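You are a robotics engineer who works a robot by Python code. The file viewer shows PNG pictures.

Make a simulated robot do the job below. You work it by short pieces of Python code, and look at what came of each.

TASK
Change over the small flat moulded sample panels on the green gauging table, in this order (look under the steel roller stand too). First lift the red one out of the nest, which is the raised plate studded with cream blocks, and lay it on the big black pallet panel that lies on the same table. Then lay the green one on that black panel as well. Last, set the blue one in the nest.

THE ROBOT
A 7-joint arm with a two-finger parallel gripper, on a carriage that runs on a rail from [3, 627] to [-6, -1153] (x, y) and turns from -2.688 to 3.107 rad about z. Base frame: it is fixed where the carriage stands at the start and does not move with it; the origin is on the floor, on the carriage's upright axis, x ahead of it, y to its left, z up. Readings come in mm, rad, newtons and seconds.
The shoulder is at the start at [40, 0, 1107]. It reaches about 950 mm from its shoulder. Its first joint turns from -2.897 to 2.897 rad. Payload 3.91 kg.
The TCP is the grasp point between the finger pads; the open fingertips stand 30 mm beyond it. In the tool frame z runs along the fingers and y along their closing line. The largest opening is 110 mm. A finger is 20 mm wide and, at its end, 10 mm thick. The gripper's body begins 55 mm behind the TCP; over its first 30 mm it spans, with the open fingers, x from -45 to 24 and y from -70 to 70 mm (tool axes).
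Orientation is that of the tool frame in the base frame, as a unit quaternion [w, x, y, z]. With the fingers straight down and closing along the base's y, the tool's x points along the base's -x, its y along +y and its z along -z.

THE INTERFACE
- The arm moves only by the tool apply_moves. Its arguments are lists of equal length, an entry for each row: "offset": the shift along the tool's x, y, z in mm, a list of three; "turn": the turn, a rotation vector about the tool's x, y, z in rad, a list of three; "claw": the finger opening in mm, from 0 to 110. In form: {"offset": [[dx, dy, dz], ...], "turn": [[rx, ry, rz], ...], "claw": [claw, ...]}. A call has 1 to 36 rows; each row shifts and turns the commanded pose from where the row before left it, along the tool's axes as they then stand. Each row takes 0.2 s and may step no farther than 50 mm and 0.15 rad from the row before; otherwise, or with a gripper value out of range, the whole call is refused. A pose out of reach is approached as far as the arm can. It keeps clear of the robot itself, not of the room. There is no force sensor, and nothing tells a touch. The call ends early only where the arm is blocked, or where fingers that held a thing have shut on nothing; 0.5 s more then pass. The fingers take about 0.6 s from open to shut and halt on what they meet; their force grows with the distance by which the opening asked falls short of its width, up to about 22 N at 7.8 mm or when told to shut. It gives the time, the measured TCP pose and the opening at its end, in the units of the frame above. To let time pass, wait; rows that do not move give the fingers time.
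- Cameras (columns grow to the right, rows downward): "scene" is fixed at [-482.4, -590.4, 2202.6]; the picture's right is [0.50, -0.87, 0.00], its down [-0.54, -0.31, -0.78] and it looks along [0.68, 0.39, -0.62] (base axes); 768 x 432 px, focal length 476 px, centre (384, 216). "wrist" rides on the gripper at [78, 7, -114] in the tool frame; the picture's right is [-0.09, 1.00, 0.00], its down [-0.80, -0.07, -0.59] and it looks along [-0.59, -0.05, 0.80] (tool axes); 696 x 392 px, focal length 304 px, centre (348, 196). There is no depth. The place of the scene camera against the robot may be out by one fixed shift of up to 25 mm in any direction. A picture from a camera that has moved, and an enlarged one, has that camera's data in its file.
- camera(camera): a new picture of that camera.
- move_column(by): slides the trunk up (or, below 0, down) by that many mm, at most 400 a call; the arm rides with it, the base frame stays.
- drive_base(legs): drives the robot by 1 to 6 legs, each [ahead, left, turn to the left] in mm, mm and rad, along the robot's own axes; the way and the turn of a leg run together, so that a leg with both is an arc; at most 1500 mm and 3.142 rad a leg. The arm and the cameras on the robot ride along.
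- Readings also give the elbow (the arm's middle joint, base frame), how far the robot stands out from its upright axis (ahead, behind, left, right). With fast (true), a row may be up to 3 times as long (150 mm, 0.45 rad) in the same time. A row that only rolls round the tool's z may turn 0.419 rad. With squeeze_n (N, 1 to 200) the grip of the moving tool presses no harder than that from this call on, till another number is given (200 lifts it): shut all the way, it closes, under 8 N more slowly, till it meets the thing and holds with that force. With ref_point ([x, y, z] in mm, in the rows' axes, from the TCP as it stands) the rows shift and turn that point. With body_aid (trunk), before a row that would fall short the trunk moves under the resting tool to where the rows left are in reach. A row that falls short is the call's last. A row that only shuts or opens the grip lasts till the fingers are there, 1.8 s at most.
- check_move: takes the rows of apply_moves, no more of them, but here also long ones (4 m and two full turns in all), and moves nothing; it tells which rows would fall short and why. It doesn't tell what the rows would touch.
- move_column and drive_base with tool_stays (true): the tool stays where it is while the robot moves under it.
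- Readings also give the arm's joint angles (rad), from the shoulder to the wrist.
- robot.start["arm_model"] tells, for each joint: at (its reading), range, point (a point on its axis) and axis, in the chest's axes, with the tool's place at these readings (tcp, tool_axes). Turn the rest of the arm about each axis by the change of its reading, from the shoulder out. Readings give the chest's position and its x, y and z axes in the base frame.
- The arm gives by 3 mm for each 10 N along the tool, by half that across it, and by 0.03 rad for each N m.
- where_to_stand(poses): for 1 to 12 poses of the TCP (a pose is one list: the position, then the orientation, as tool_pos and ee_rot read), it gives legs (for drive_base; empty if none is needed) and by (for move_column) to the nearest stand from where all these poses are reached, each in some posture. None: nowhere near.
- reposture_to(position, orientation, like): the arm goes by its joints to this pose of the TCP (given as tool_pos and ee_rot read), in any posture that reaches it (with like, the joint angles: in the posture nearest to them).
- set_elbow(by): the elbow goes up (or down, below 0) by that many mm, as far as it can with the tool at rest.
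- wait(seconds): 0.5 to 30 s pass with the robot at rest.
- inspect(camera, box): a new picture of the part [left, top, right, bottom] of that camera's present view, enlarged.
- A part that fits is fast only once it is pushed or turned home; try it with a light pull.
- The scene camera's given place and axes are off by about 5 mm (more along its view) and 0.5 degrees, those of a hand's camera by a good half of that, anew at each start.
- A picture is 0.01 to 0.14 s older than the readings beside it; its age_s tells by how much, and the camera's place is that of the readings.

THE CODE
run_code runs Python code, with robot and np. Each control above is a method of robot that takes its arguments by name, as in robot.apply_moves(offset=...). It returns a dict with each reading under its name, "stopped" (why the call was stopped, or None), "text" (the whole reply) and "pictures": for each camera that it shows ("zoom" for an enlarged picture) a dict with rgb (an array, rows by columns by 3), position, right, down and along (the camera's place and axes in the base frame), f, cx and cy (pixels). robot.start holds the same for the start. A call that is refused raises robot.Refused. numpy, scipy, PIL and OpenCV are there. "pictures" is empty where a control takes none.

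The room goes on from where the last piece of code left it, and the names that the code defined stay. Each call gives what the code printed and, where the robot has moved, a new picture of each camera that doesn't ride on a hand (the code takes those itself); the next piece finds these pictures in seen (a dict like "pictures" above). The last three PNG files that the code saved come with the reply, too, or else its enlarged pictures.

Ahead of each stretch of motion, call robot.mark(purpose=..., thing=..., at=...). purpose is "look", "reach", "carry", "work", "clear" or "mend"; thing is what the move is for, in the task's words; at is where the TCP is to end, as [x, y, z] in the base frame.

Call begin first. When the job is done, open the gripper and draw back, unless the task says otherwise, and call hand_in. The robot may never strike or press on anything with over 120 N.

Request:
begin()

```text
The code runs in /workdir/runs/start0.
time_s: 0.0
tool_pos: [337.2, -49.3, 1461.2]
ee_rot: [0.0, 0.0, 1.0, -0.001]
grip_width: 110.4
joint angles: [0.082, -0.136, -0.065, 1.295, -0.01, 1.983, -0.15]
elbow: [28.1, 2.1, 1487.9]
trunk travel left (down, up): [-552.0, 38.0]
robot x, y, heading: [1.7, -1.6, -0.002]
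stands out: [383.0, 209.0, 837.0, 1364.0]
chest position: [0.5, -0.4, 1106.7]
chest axes: [[1.0, 0.0, 0.0], [0.0, 1.0, 0.0], [0.0, 0.0, 1.0]]
at 0 s; pictures: scene
```

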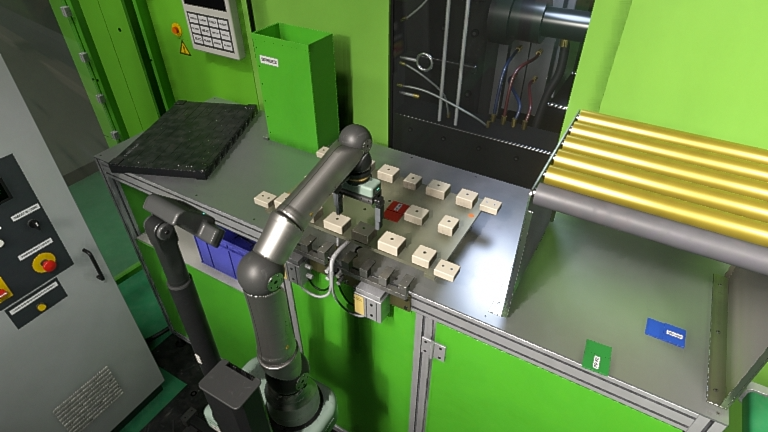

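```python
from PIL import Image
print(robot.start.keys())
print(robot.start['text'])
print(robot.start['arm_model'])
def sv(p,name,scale=1):
    im=Image.fromarray(p['rgb'])
    if scale!=1: im=im.resize((int(im.width*scale),int(im.height*scale)),Image.LANCZOS)
    im.save(name)
r=robot.camera(camera='wrist'); W0=r['pictures']['wrist']; print({k:v for k,v in W0.items() if k!='rgb'}); sv(W0,'w0.png',2)
r=robot.camera(camera='scene'); S0=r['pictures']['scene']; print({k:v for k,v in S0.items() if k!='rgb'}); sv(S0,'s0.png',2)
r=robot.inspect(camera='scene',box=[300,150,520,300]); Z0=r['pictures']['zoom'];print({k:v for k,v in Z0.items() if k!='rgb'},Z0['rgb'].shape); sv(Z0,'z0.png')
```

```text
dict_keys(['stopped', 'text', 'time_s', 'tool_pos', 'ee_rot', 'grip_width', 'joint angles', 'elbow', 'trunk travel left (down, up)', 'robot x, y, heading', 'stands out', 'chest position', 'chest axes', 'pictures', 'arm_model'])
time_s: 0.0
tool_pos: [337.2, -49.3, 1461.2]
ee_rot: [0.0, 0.0, 1.0, -0.001]
grip_width: 110.4
joint angles: [0.082, -0.136, -0.065, 1.295, -0.01, 1.983, -0.15]
elbow: [28.1, 2.1, 1487.9]
trunk travel left (down, up): [-552.0, 38.0]
robot x, y, heading: [1.7, -1.6, -0.002]
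stands out: [383.0, 209.0, 837.0, 1364.0]
chest position: [0.5, -0.4, 1106.7]
chest axes: [[1.0, 0.0, 0.0], [0.0, 1.0, 0.0], [0.0, 0.0, 1.0]]
{'at': [0.08221, -0.13596, -0.06475, 1.29521, -0.00995, 1.98182, -0.15097], 'range': [[-2.86234, 2.86234], [-1.46608, 2.05949], [-2.56563, 2.56563], [0.03491, 2.56563], [-2.86234, 2.86234], [-2.00713, 2.00713], [-3.00197, 3.00197]], 'point': [[40.0, 0.0, -160.0], [40.0, 0.0, 0.0], [24.6, 1.3, 112.9], [25.7, -1.3, 381.6], [115.1, -15.2, 462.3], [337.0, -48.7, 560.2], [337.0, -48.8, 490.2]], 'axis': [[0.0, 0.0, -1.0], [0.0821, 0.9966, 0.0], [-0.1352, 0.0111, 0.9908], [0.1458, 0.9893, 0.0088], [0.9063, -0.1371, 0.3998], [0.1497, 0.9887, -0.0004], [0.0002, -0.0004, -1.0]], 'slides': [False, False, False, False, False, False, False], 'tcp': [337.0, -48.8, 355.2], 'tool_axes': [[-1.0, -0.0007, -0.0002], [-0.0007, 1.0, -0.0004], [0.0002, -0.0004, -1.0]]}
{'position': array([ 258.5,  -41.7, 1577. ]), 'right': array([ 0.0885,  0.9961, -0.001 ]), 'down': array([ 0.8011, -0.0706,  0.5943]), 'along': array([ 0.5919, -0.0535, -0.8043]), 'f': 303.7, 'cx': 348.0, 'cy': 196.0, 'age_s': 0.042}
{'position': array([-482.4, -590.4, 2202.6]), 'right': array([ 0.4968, -0.8679,  0.    ]), 'down': array([-0.5404, -0.3093, -0.7825]), 'along': array([ 0.6791,  0.3888, -0.6226]), 'f': 475.6, 'cx': 384.0, 'cy': 216.0, 'age_s': 0.116}
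{'position': array([-482.4, -590.4, 2202.6]), 'right': array([ 0.4968, -0.8679,  0.    ]), 'down': array([-0.5404, -0.3093, -0.7825]), 'along': array([ 0.6791,  0.3888, -0.6226]), 'f': 1369.7, 'cx': 309.1, 'cy': 190.1, 'age_s': 0.116} (432, 768, 3)
at 0 s; pictures: w0.png, s0.png, z0.png
```

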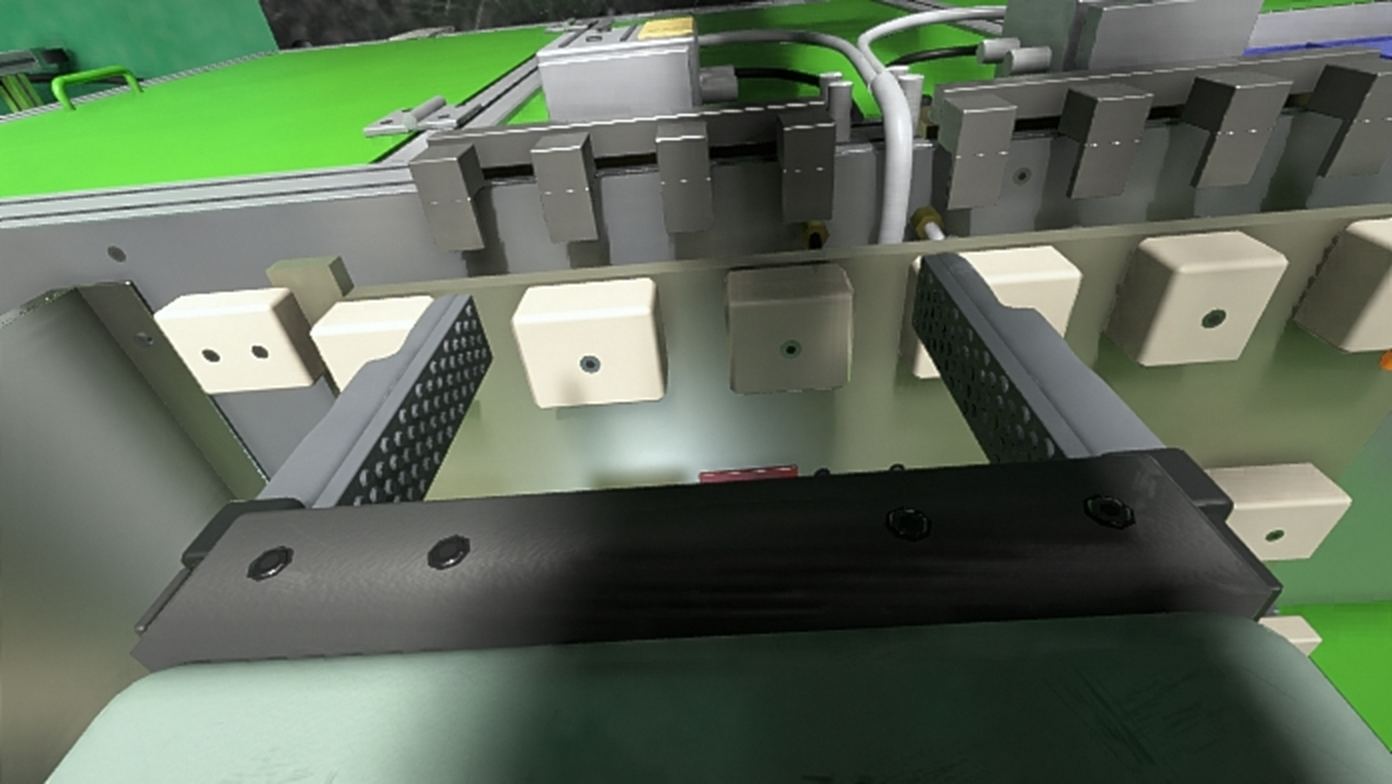

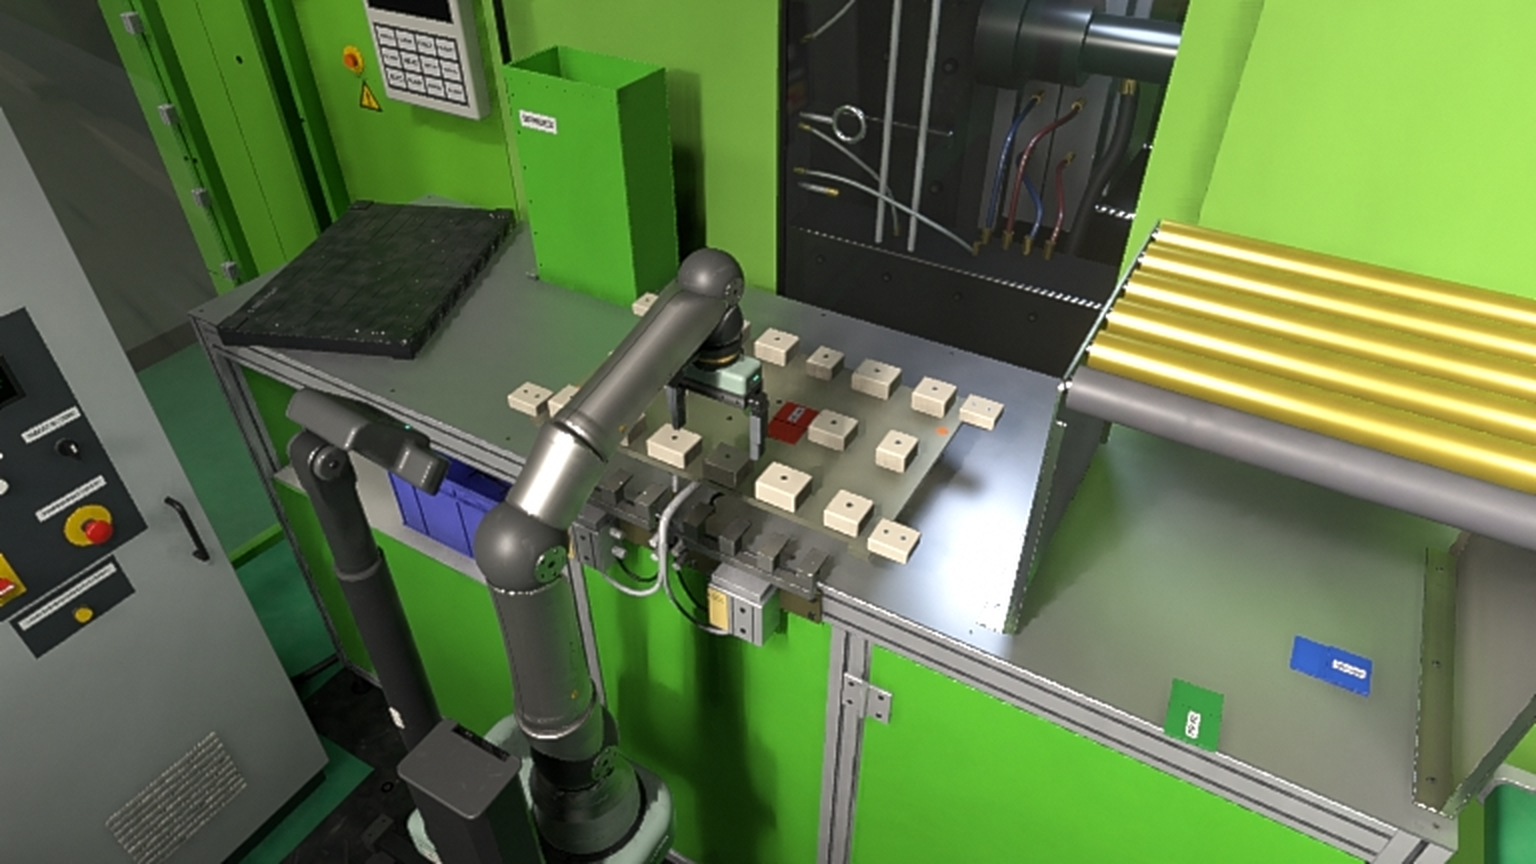

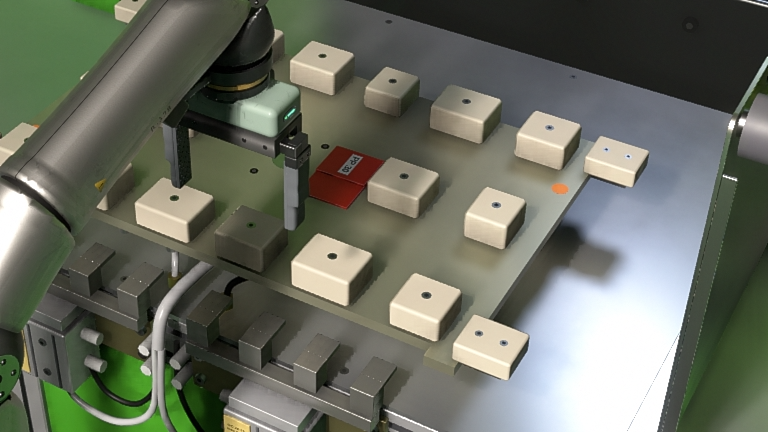

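```python
def zoom(cam,box,name,scale=1.5):
    r=robot.inspect(camera=cam,box=box); Z=r['pictures']['zoom']; sv(Z,name,scale); print(name,Z['rgb'].shape,Z['f'],Z['cx'],Z['cy']); return Z
ZR=zoom('scene',[350,185,446,239],'zr.png',2)
ZG=zoom('scene',[550,330,646,384],'zg.png',2)
ZB=zoom('scene',[618,305,714,359],'zb.png',2)
```

```text
zr.png (432, 768, 3) 3804.6 272.0 248.0
zg.png (432, 768, 3) 3804.6 -1328.0 -912.0
zb.png (432, 768, 3) 3804.6 -1872.0 -712.0
at 0 s; pictures: zr.png, zg.png, zb.png
```

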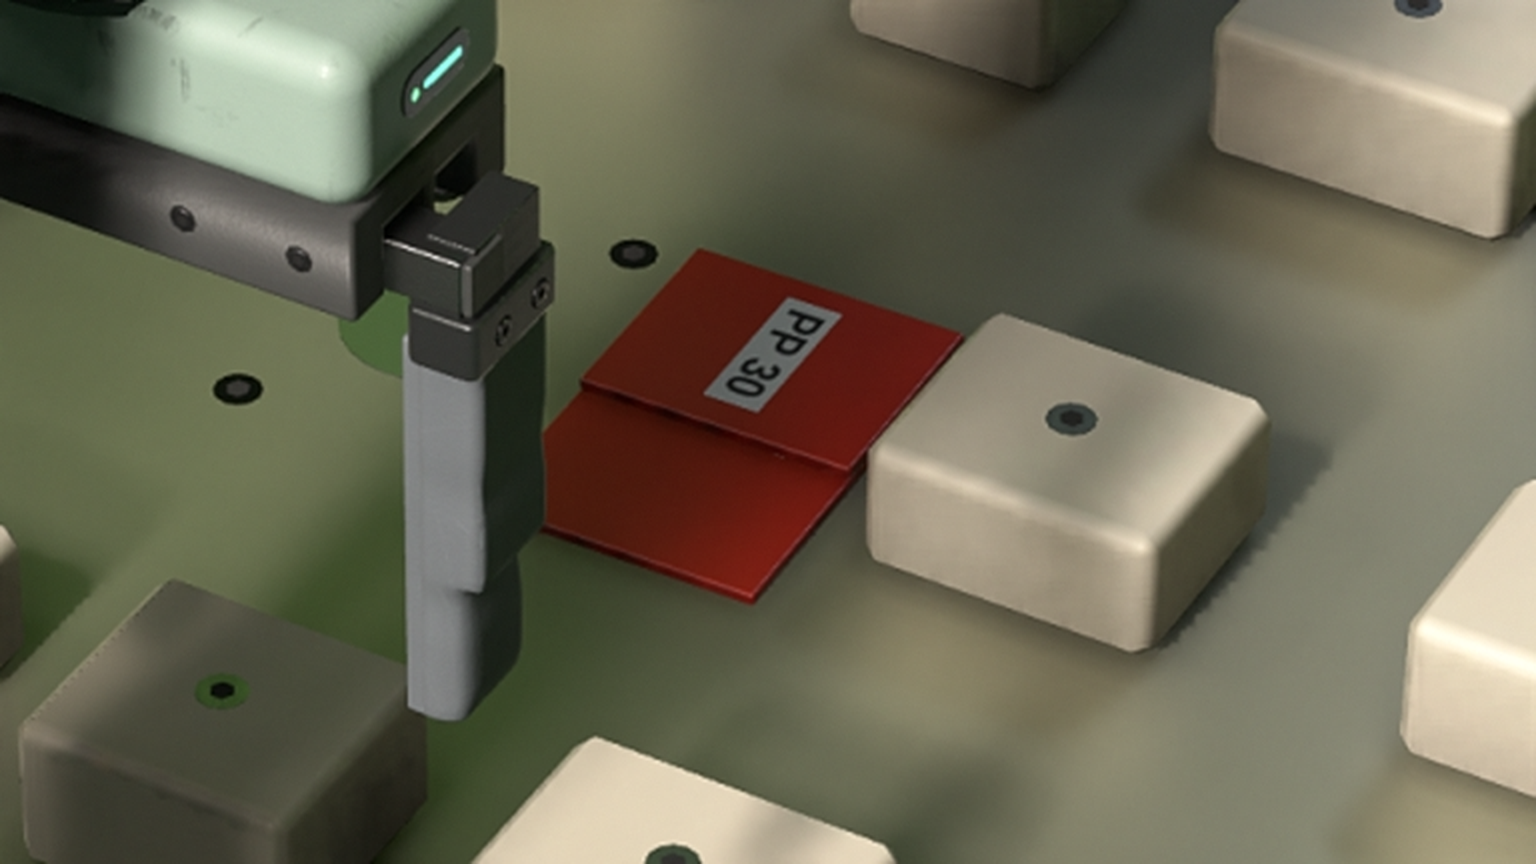

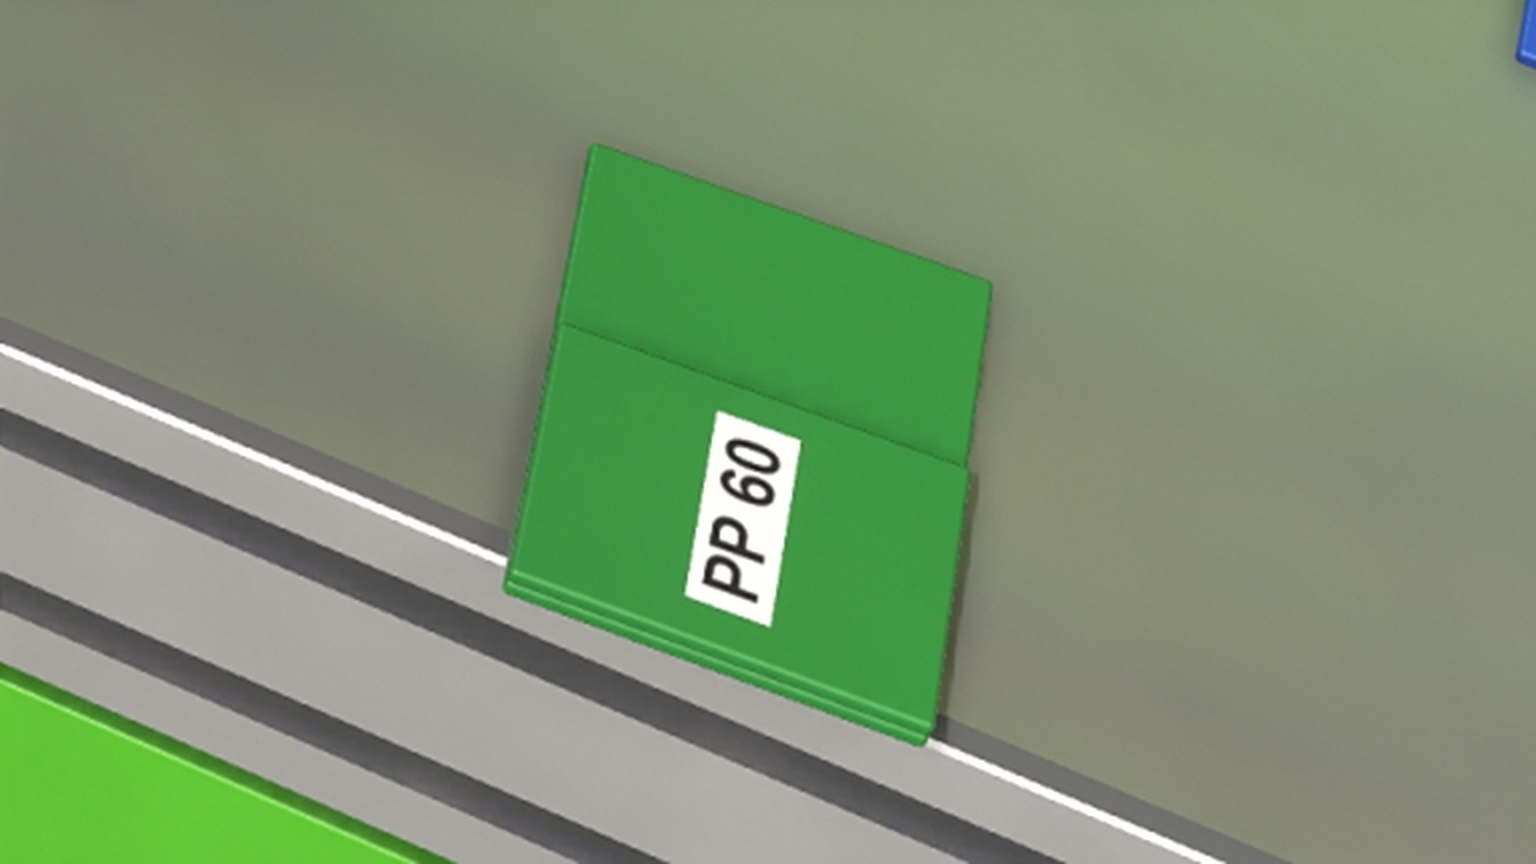

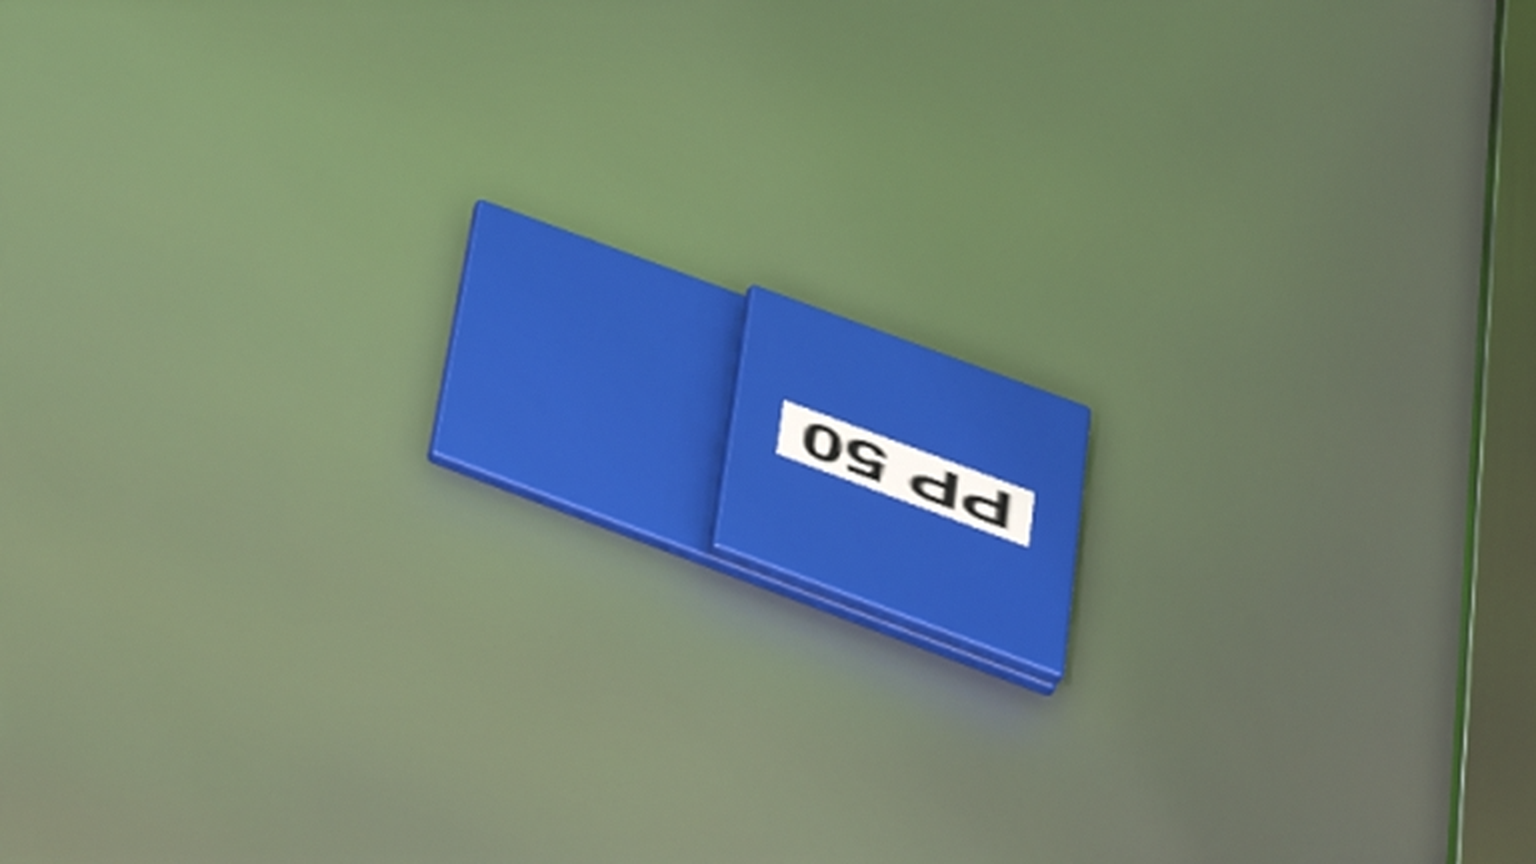

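```python
ZW1=zoom('wrist',[60,110,292,240],'zw1.png',2)
ZW2=zoom('wrist',[270,120,502,250],'zw2.png',2)
ZS1=zoom('scene',[320,190,480,280],'zs1.png',2)
```

```text
zw1.png (392, 696, 3) 911.2 864.0 259.0
zw2.png (392, 696, 3) 911.2 234.0 229.0
zs1.png (432, 768, 3) 2282.8 307.2 124.8
at 0 s; pictures: zw1.png, zw2.png, zs1.png
```

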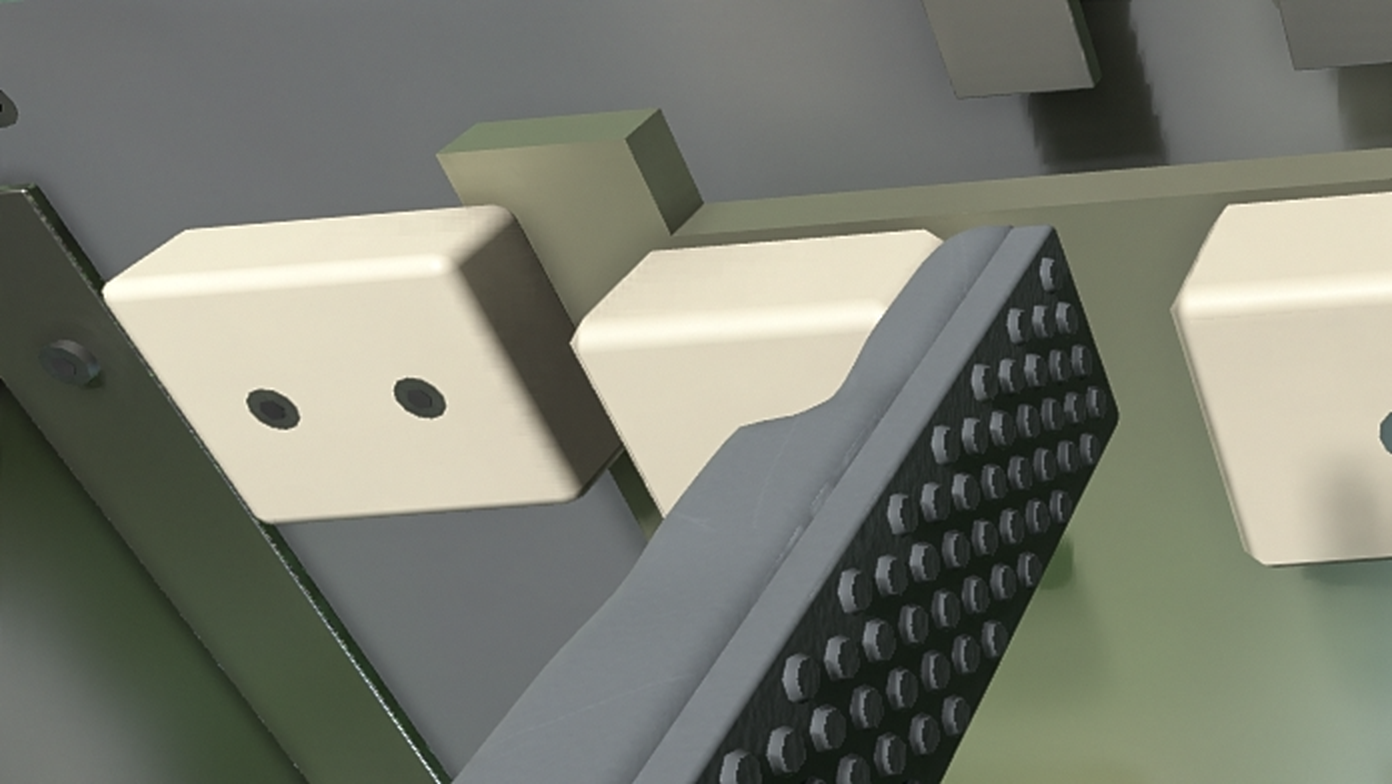

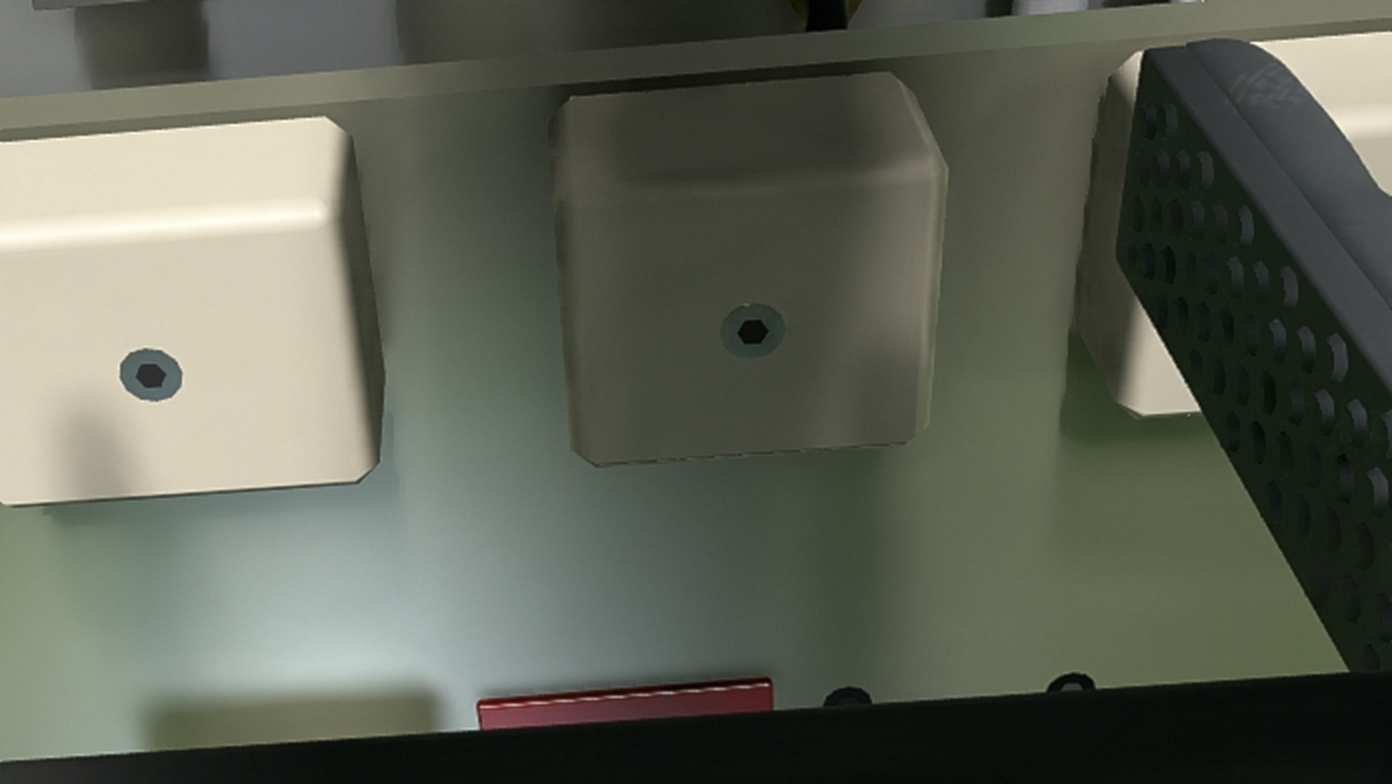

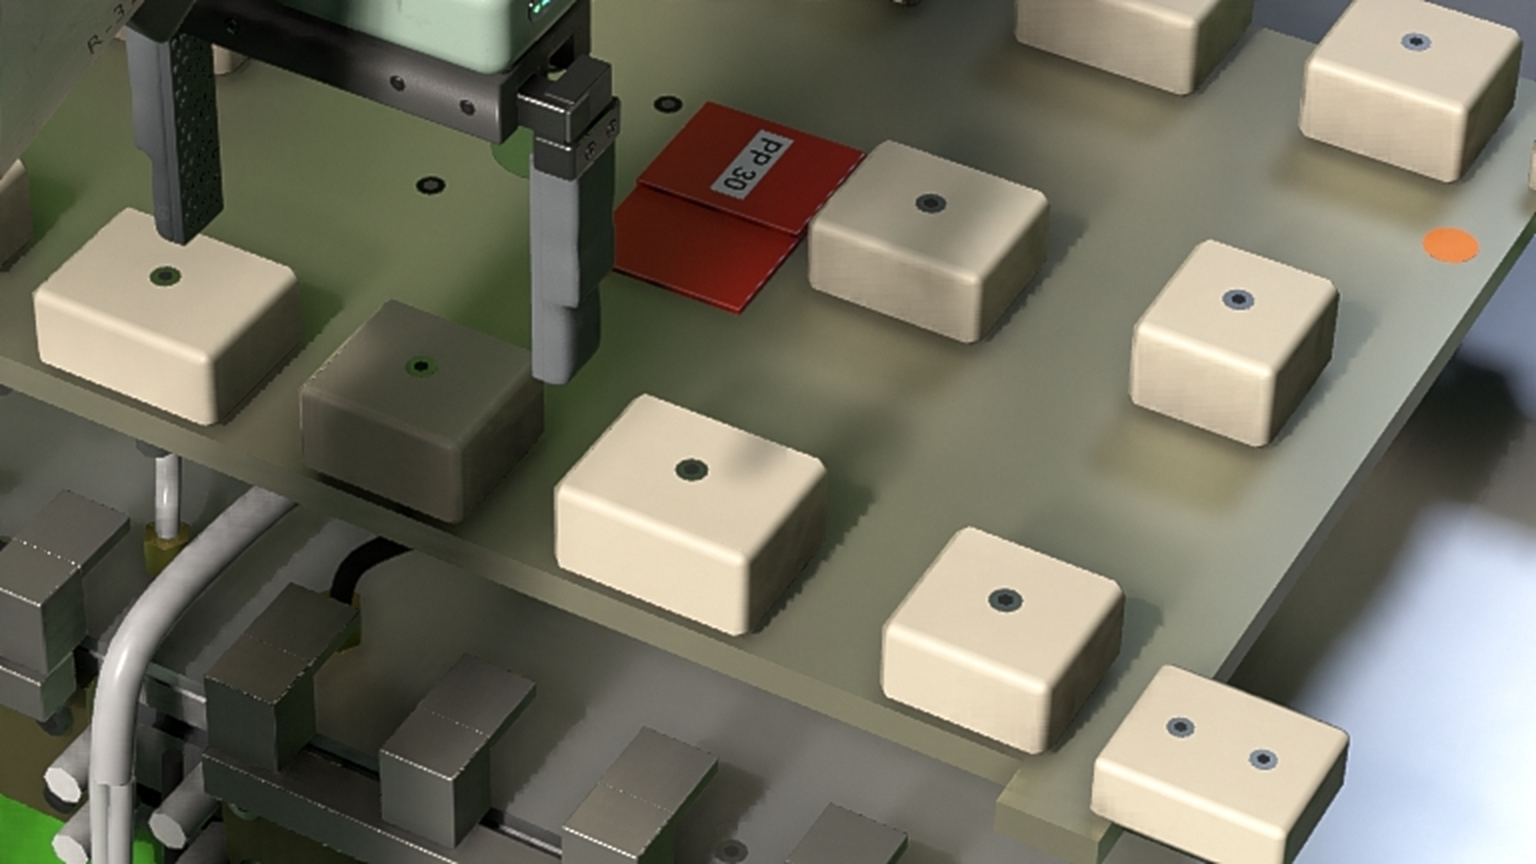

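```python
from scipy.spatial.transform import Rotation as Rot
def ray(P,u,v,s=1):
    u=u/s;v=v/s
    d=np.array(P['along'])+np.array(P['right'])*(u-P['cx'])/P['f']+np.array(P['down'])*(v-P['cy'])/P['f']
    return np.array(P['position'],float),d/np.linalg.norm(d)
def proj(P,X,s=1,sh=0):
    d=np.array(X,float)-(np.array(P['position'])+sh)
    z=d@P['along']
    return np.array([(P['cx']+P['f']*(d@P['right'])/z)*s,(P['cy']+P['f']*(d@P['down'])/z)*s])
def tri(*rs):
    A=np.zeros((3,3));b=np.zeros(3)
    for o,d in rs:
        M=np.eye(3)-np.outer(d,d);A+=M;b+=M@o
    X=np.linalg.solve(A,b)
    return X.round(1),[round(float(np.linalg.norm(np.cross(X-o,d))),1) for o,d in rs]
def onz(r,z,sh=0):
    o,d=r;o=o+sh;return (o+d*(z-o[2])/d[2]).round(1)
print(proj(ZS1,[327.2,5.9,1431.2],2),proj(ZS1,[347.2,5.9,1431.2],2),proj(ZS1,[327.2,-104.5,1431.2],2))
print(proj(ZW2,[327.2,5.9,1431.2],2),proj(ZW2,[347.2,5.9,1431.2],2),proj(ZW1,[327.2,-104.5,1431.2],2),proj(ZW1,[347.2,-104.5,1431.2],2))
pairs={'scrA':((ZW1,273,409),(ZS1,1263,759)),'scrB':((ZW1,419,397),(ZS1,1180,727)),'scrC':((ZW2,151,375),(ZS1,691,469)),'scrD':((ZW2,752,331),(ZS1,421,366)),
'redc':((ZW2,478,703),(ZS1,740,311)),'tab1':((ZW1,627,139),(ZS1,997,798)),'tab2':((ZW1,437,155),(ZS1,1098,841)),'tab3':((ZW1,671,235),(ZS1,1020,768)),'bolt':((ZW2,1072,689),(ZS1,430,185))}
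for k,(a,b) in pairs.items(): print(k,tri(ray(*a,2),ray(*b,2)))
```

```text
[197.17467405 183.30773283] [237.18306167 145.32673836] [541.35236528 308.86631154]
[1097.11122283   47.81270043] [1071.86470062  251.46004663] [1091.54145236  210.89984414] [1153.69215881  400.55081475]
scrA (array([ 397.3, -300.5, 1311.1]), [10.3, 10.3])
scrB (array([ 397.8, -275.2, 1310.4]), [10.1, 10.1])
scrC (array([ 418.2, -107.7, 1315.6]), [9.0, 9.0])
scrD (array([ 433.5,   -3.4, 1297.1]), [6.8, 6.8])
redc (array([ 529.1,  -63.2, 1282.3]), [10.3, 10.3])
tab1 (array([ 366.2, -235.4, 1287.3]), [8.7, 8.7])
tab2 (array([ 365. , -267.4, 1288.6]), [9.4, 9.4])
tab3 (array([ 382.9, -235.3, 1286.6]), [10.2, 10.2])
bolt (array([ 567.3,   77.3, 1252.3]), [9.5, 9.5])
at 0 s; pictures: none, as the robot has not moved
```

```python
ZS2=zoom('scene',[270,115,462,223],'zs2.png',2)
ZS3=zoom('scene',[130,240,470,432],'zs3.png',2)
ZS4=zoom('scene',[440,95,768,432],'zs4.png',2)
```

```text
zs2.png (432, 768, 3) 1902.3 456.0 404.0
zs3.png (432, 768, 3) 1070.0 573.0 -54.0
zs4.png (432, 768, 3) 609.6 275.8 155.1
at 0 s; pictures: zs2.png, zs3.png, zs4.png
```

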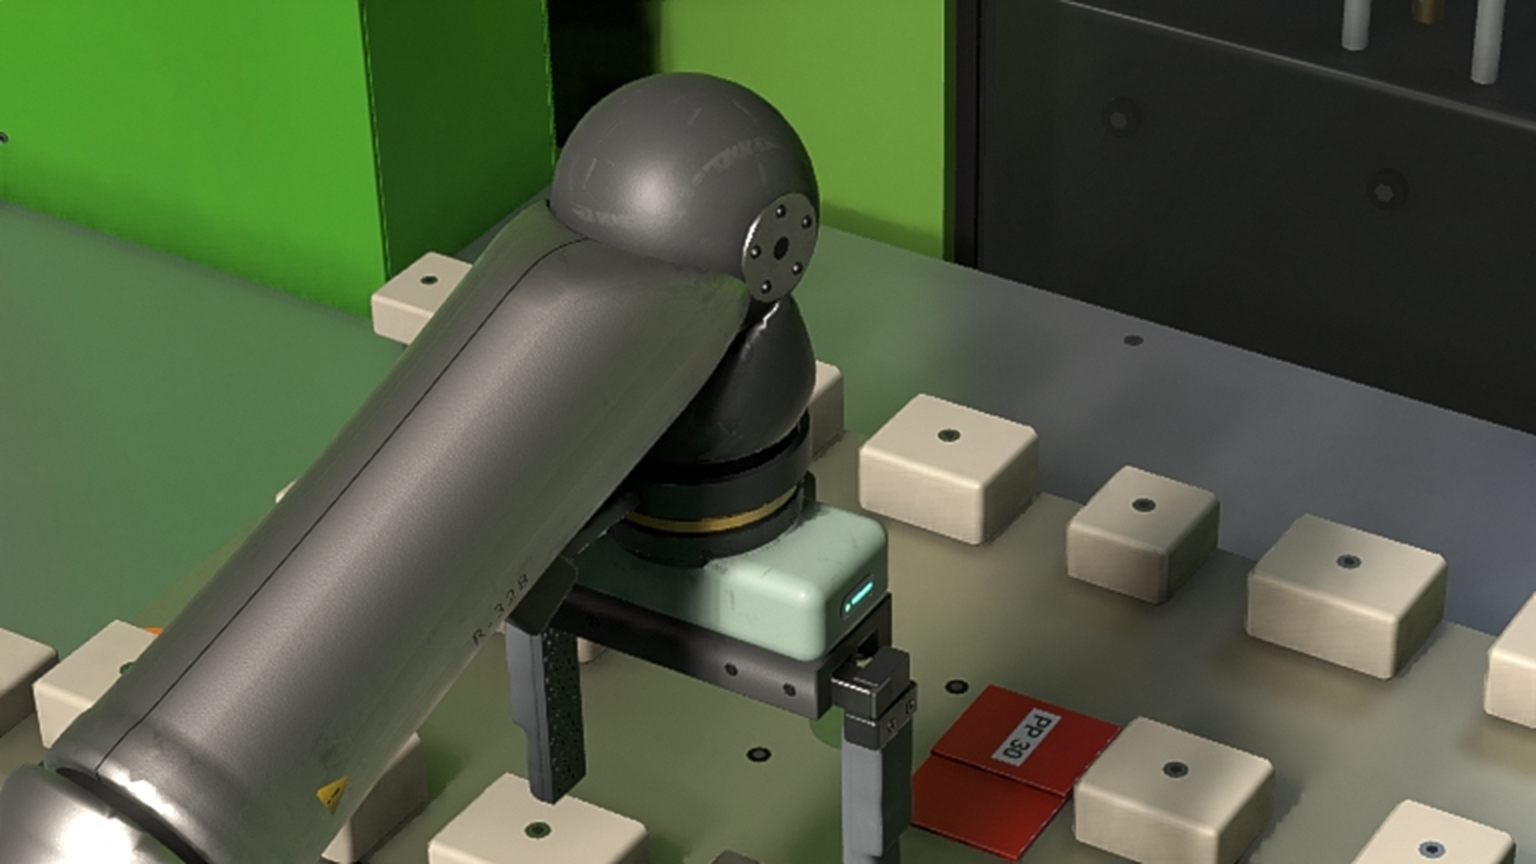

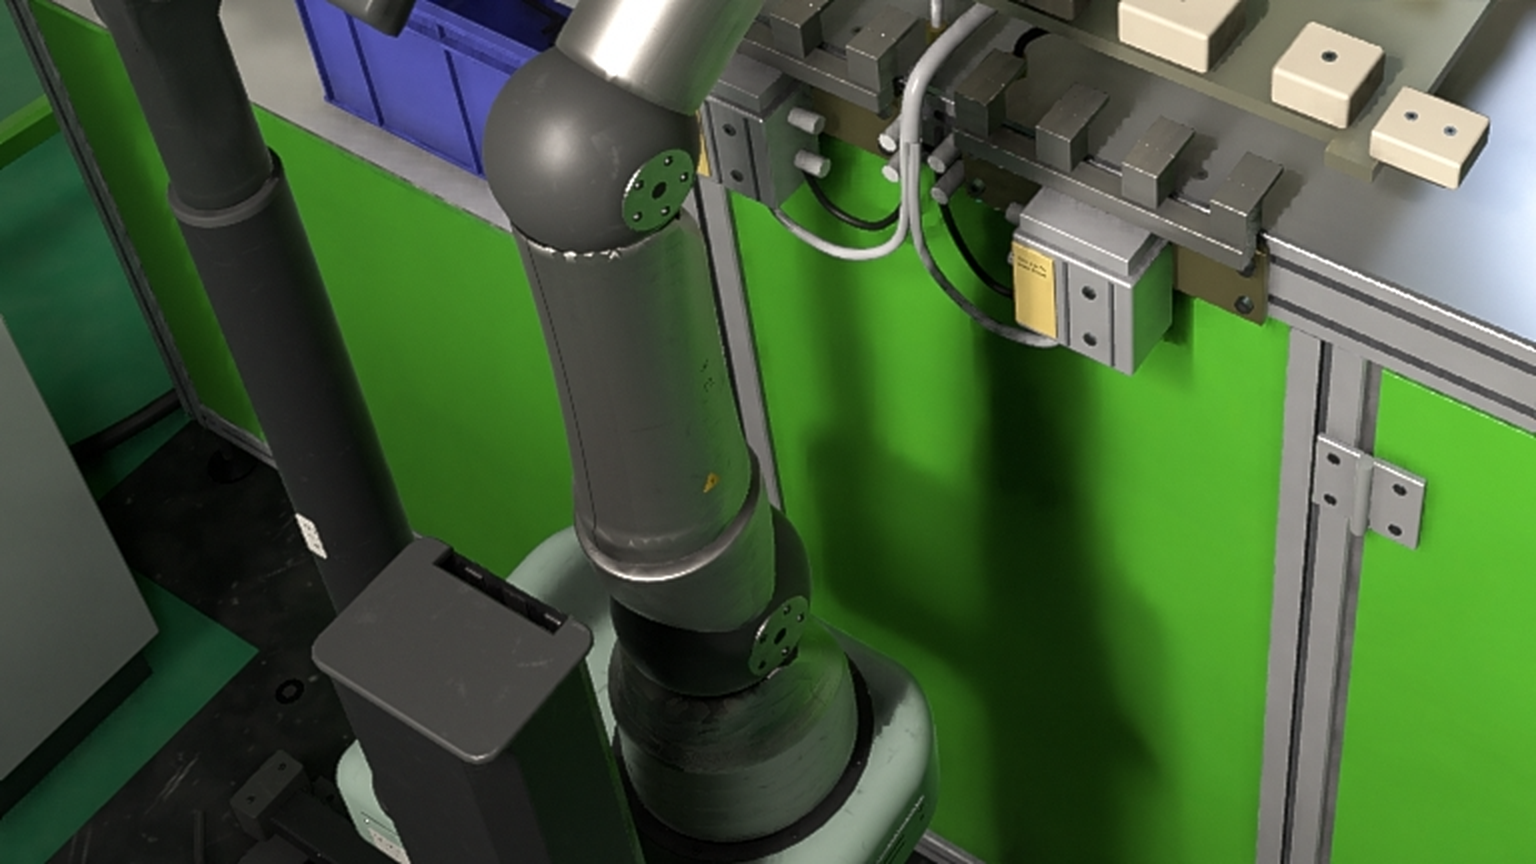

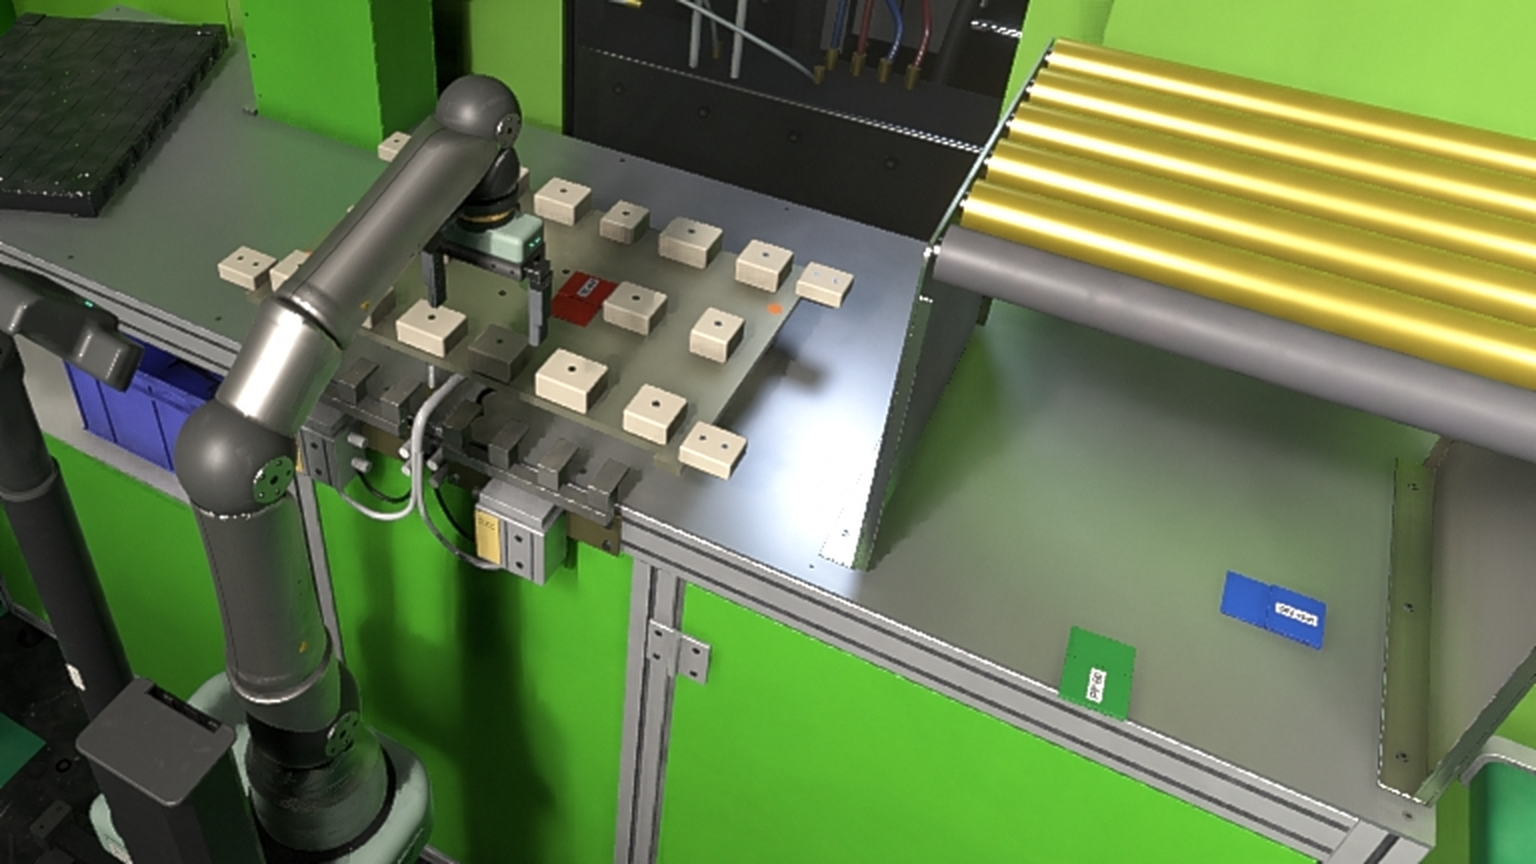

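```python
from scipy.optimize import least_squares
def Rq(q): return Rot.from_quat([q[1],q[2],q[3],q[0]]).as_matrix()
R0=Rq(robot.start['ee_rot'])
def adj(P,dt,dr,local=False):
    Q=dict(P)
    C=np.array([P['right'],P['down'],P['along']]).T
    if local:
        dt=C@dt; dr=C@dr
    M=Rot.from_rotvec(dr).as_matrix()
    Q['position']=np.array(P['position'])+dt
    for k in('right','down','along'):Q[k]=M@np.array(P[k])
    return Q
def isS(P): return abs(P['position'][2]-2202.6)<1
obs={k:[(a[0],a[1],a[2],2) for a in v] for k,v in pairs.items()}
obs['tscr']=[(W0,117,254,2),(ZS4,811,566,2)]
obs['fscr']=[(ZW1,68,361,2),(ZS4,845,533,2)]
known=[([327.2,9.5,1431.2],(ZS1,183,245,2),1),([347.2,9.5,1431.2],(ZS1,222,207,2),1),
([327.2,9.5,1431.2],(ZW2,1146,50,2),.7),([347.2,9.5,1431.2],(ZW2,1117,260,2),.7),([327.2,-108.1,1431.2],(ZW1,1053,227,2),.7),([347.2,-108.1,1431.2],(ZW1,1119,415,2),.7),
([337.3,-49.2,1666.5],(ZS2,686,205,2),1.2),([26.2,-1.7,1488.3],(ZS3,592,150,2),2),([40.5,-.4,1106.7],(ZS3,711,595,2),3)]
def fit(obs,known,verbose=True):
    names=list(obs)
    X0=[tri(*[ray(*o) for o in obs[n]])[0] for n in names]
    def cam(P,x): return adj(P,x[0:3],x[3:6]) if isS(P) else adj(P,x[6:9],x[9:12],True)
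    def res(x):
        r=list(x[0:3]/15)+list(x[3:6]/0.007)+list(x[6:9]/2.5)+list(x[9:12]/0.005)
        for i,n in enumerate(names):
            X=x[12+3*i:15+3*i]
            for P,u,v,s in obs[n]:
                Q=cam(P,x);dist=np.linalg.norm(X-Q['position'])
                e=(proj(Q,X,s)-[u,v])/s/P['f']*dist
                r+=list(e/np.hypot(0.5,0.7*dist/P['f']))
        for X,(P,u,v,s),sg in known:
            Q=cam(P,x);dist=np.linalg.norm(X-Q['position'])
            r+=list((proj(Q,X,s)-[u,v])/s/P['f']*dist/sg)
        return np.array(r)
    sol=least_squares(res,np.r_[np.zeros(12),np.ravel(X0)],x_scale=np.r_[[1]*3,[.001]*3,[1]*3,[.001]*3,[1]*(3*len(names))],loss='soft_l1')
    x=sol.x
    if verbose:
        print('scene',x[:3].round(1),np.degrees(x[3:6]).round(2),'wrist',x[6:9].round(1),np.degrees(x[9:12]).round(2),'cost',sol.cost)
        f=res(x);j=12
        for i,n in enumerate(names):
            m=2*len(obs[n]);print(n,x[12+3*i:15+3*i].round(1),f[j:j+m].round(1));j+=m
        print(f[j:].round(1))
    return x[:12],{n:x[12+3*i:15+3*i] for i,n in enumerate(names)}
cal,pts=fit(obs,known)
def C(P): return adj(P,cal[0:3],cal[3:6]) if isS(P) else adj(P,cal[6:9],cal[9:12],True)
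```

```text
scene [20.2  5.   3.4] [ 0.07 -0.19  0.32] wrist [-0.4 -0.   0.8] [0.39 0.01 0.18] cost 6.946437208082437
scrA [ 397.  -292.3 1325.9] [ 0.  -0.1  0.1 -0.2]
scrB [ 397.  -267.5 1325.9] [ 0.  -0.1  0.1 -0.1]
scrC [ 410.9 -105.5 1338.4] [ 0.1 -0.2  0.2 -0.2]
scrD [ 413.1  -11.8 1336.1] [-0.1  0.2 -0.2  0.2]
redc [ 517.5  -63.4 1305.1] [ 0. -0.  0. -0.]
tab1 [ 365.  -228.1 1305.7] [-0.2  0.6 -0.6  0.6]
tab2 [ 364.6 -259.4 1305.8] [-0.   0.1 -0.1  0.1]
tab3 [ 381.4 -228.3 1305. ] [ 0.2 -1.4  1.  -1.4]
bolt [ 530.9   59.3 1298.7] [ 0.  -0.1  0.1 -0.1]
tscr [ 376.1 -406.  1228.4] [-0.1  0.2 -0.3  0.3]
fscr [ 431.9 -422.1 1233.7] [ 0. -0.  0. -0.]
[-1.   0.8 -0.5  0.6 -0.   0.5  0.1 -0.2 -0.1  0.1 -0.2  0.4  1.2  0.2
  0.  -0.9  0.  -0.2]
at 0 s; pictures: none, as the robot has not moved
```

```python
def P2(P,u,v,z,s=2): return onz(ray(C(P),u,v,s),z)
zn=1304;zt=1228
print('red',[P2(ZR,*p) for p in [(699,249,zn+6),(965,335,zn+6),(848,469,zn+6),(581,381,zn+6),(753,598,zn+3),(753,604,zn)]])
print('block',[P2(ZR,*p) for p in [(868,555,zn),(1145,657,zn),(1270,515,zn),(998,311,zn+33),(1272,405,zn+33),(1071,418,zn+33)]])
print('green',[P2(ZG,*p) for p in [(592,143,zt+3),(993,283,zt+3),(970,469,zt+6),(562,322,zt+6),(511,572,zt+6),(934,728,zt+6),(503,592,zt),(924,747,zt)]])
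print('blue',[P2(ZB,*p) for p in [(477,199,zt+3),(430,454,zt+3),(750,285,zt+6),(714,546,zt+6),(1091,408,zt+6),(1062,677,zt+6),(1052,697,zt)]])
print('stand foot',[P2(ZS4,*p) for p in [(820,557,zt),(864,570,zt),(1378,786,zt),(1425,803,zt),(1395,458,zt),(985,325,zt),(1436,822,zt),(622,507,zt),(1060,690,zt)]])
ZP=zoom('scene',[90,85,282,193],'zp.png',2)
ZT=zoom('scene',[470,170,620,325],'zt.png',2)
ZT2=zoom('scene',[620,220,768,432],'zt2.png',2)
```

```text
red [array([ 602.9,   -3.8, 1310. ]), array([ 604.4,  -62.5, 1310. ]), array([ 555.5,  -62.9, 1310. ]), array([ 553.9,   -5.1, 1310. ]), array([ 515.5,  -64.3, 1307. ]), array([ 517.2,  -63.4, 1304. ])]
block [array([ 541. ,  -75.2, 1304. ]), array([ 540.2, -134.1, 1304. ]), array([ 590.3, -135.7, 1304. ]), array([ 582.1,  -80.2, 1337. ]), array([ 581.8, -138. , 1337. ]), array([ 559.4, -107.3, 1337. ])]
green [array([ 432.3, -652.3, 1231. ]), array([ 436.2, -711. , 1231. ]), array([ 396.8, -713.4, 1234. ]), array([ 393.1, -655.2, 1234. ]), array([ 344.1, -658.1, 1234. ]), array([ 348.1, -716.7, 1234. ]), array([ 345. , -658.2, 1228. ]), array([ 349.1, -716.9, 1228. ])]
blue [array([ 582.2, -775. , 1231. ]), array([ 523.2, -774.9, 1231. ]), array([ 582. , -814.5, 1234. ]), array([ 523.3, -814.8, 1234. ]), array([ 582.3, -863.6, 1234. ]), array([ 523.4, -863.3, 1234. ]), array([ 524.6, -864. , 1228. ])]
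stand foot [array([ 393.1, -409.7, 1228. ]), array([ 399.4, -454.5, 1228. ]), array([ 393.4, -917.8, 1228. ]), array([ 395.8, -953.3, 1228. ]), array([ 853.1, -917.8, 1228. ]), array([ 860.3, -457.9, 1228. ]), array([ 380.8, -961.6, 1228. ]), array([ 351.9, -201.4, 1228. ]), array([ 354.1, -658.3, 1228. ])]
zp.png (432, 768, 3) 1902.3 1176.0 524.0
zt.png (432, 768, 3) 1325.5 -64.7 128.2
zt2.png (432, 768, 3) 969.1 -14.5 -8.2
at 0 s; pictures: zp.png, zt.png, zt2.png
```

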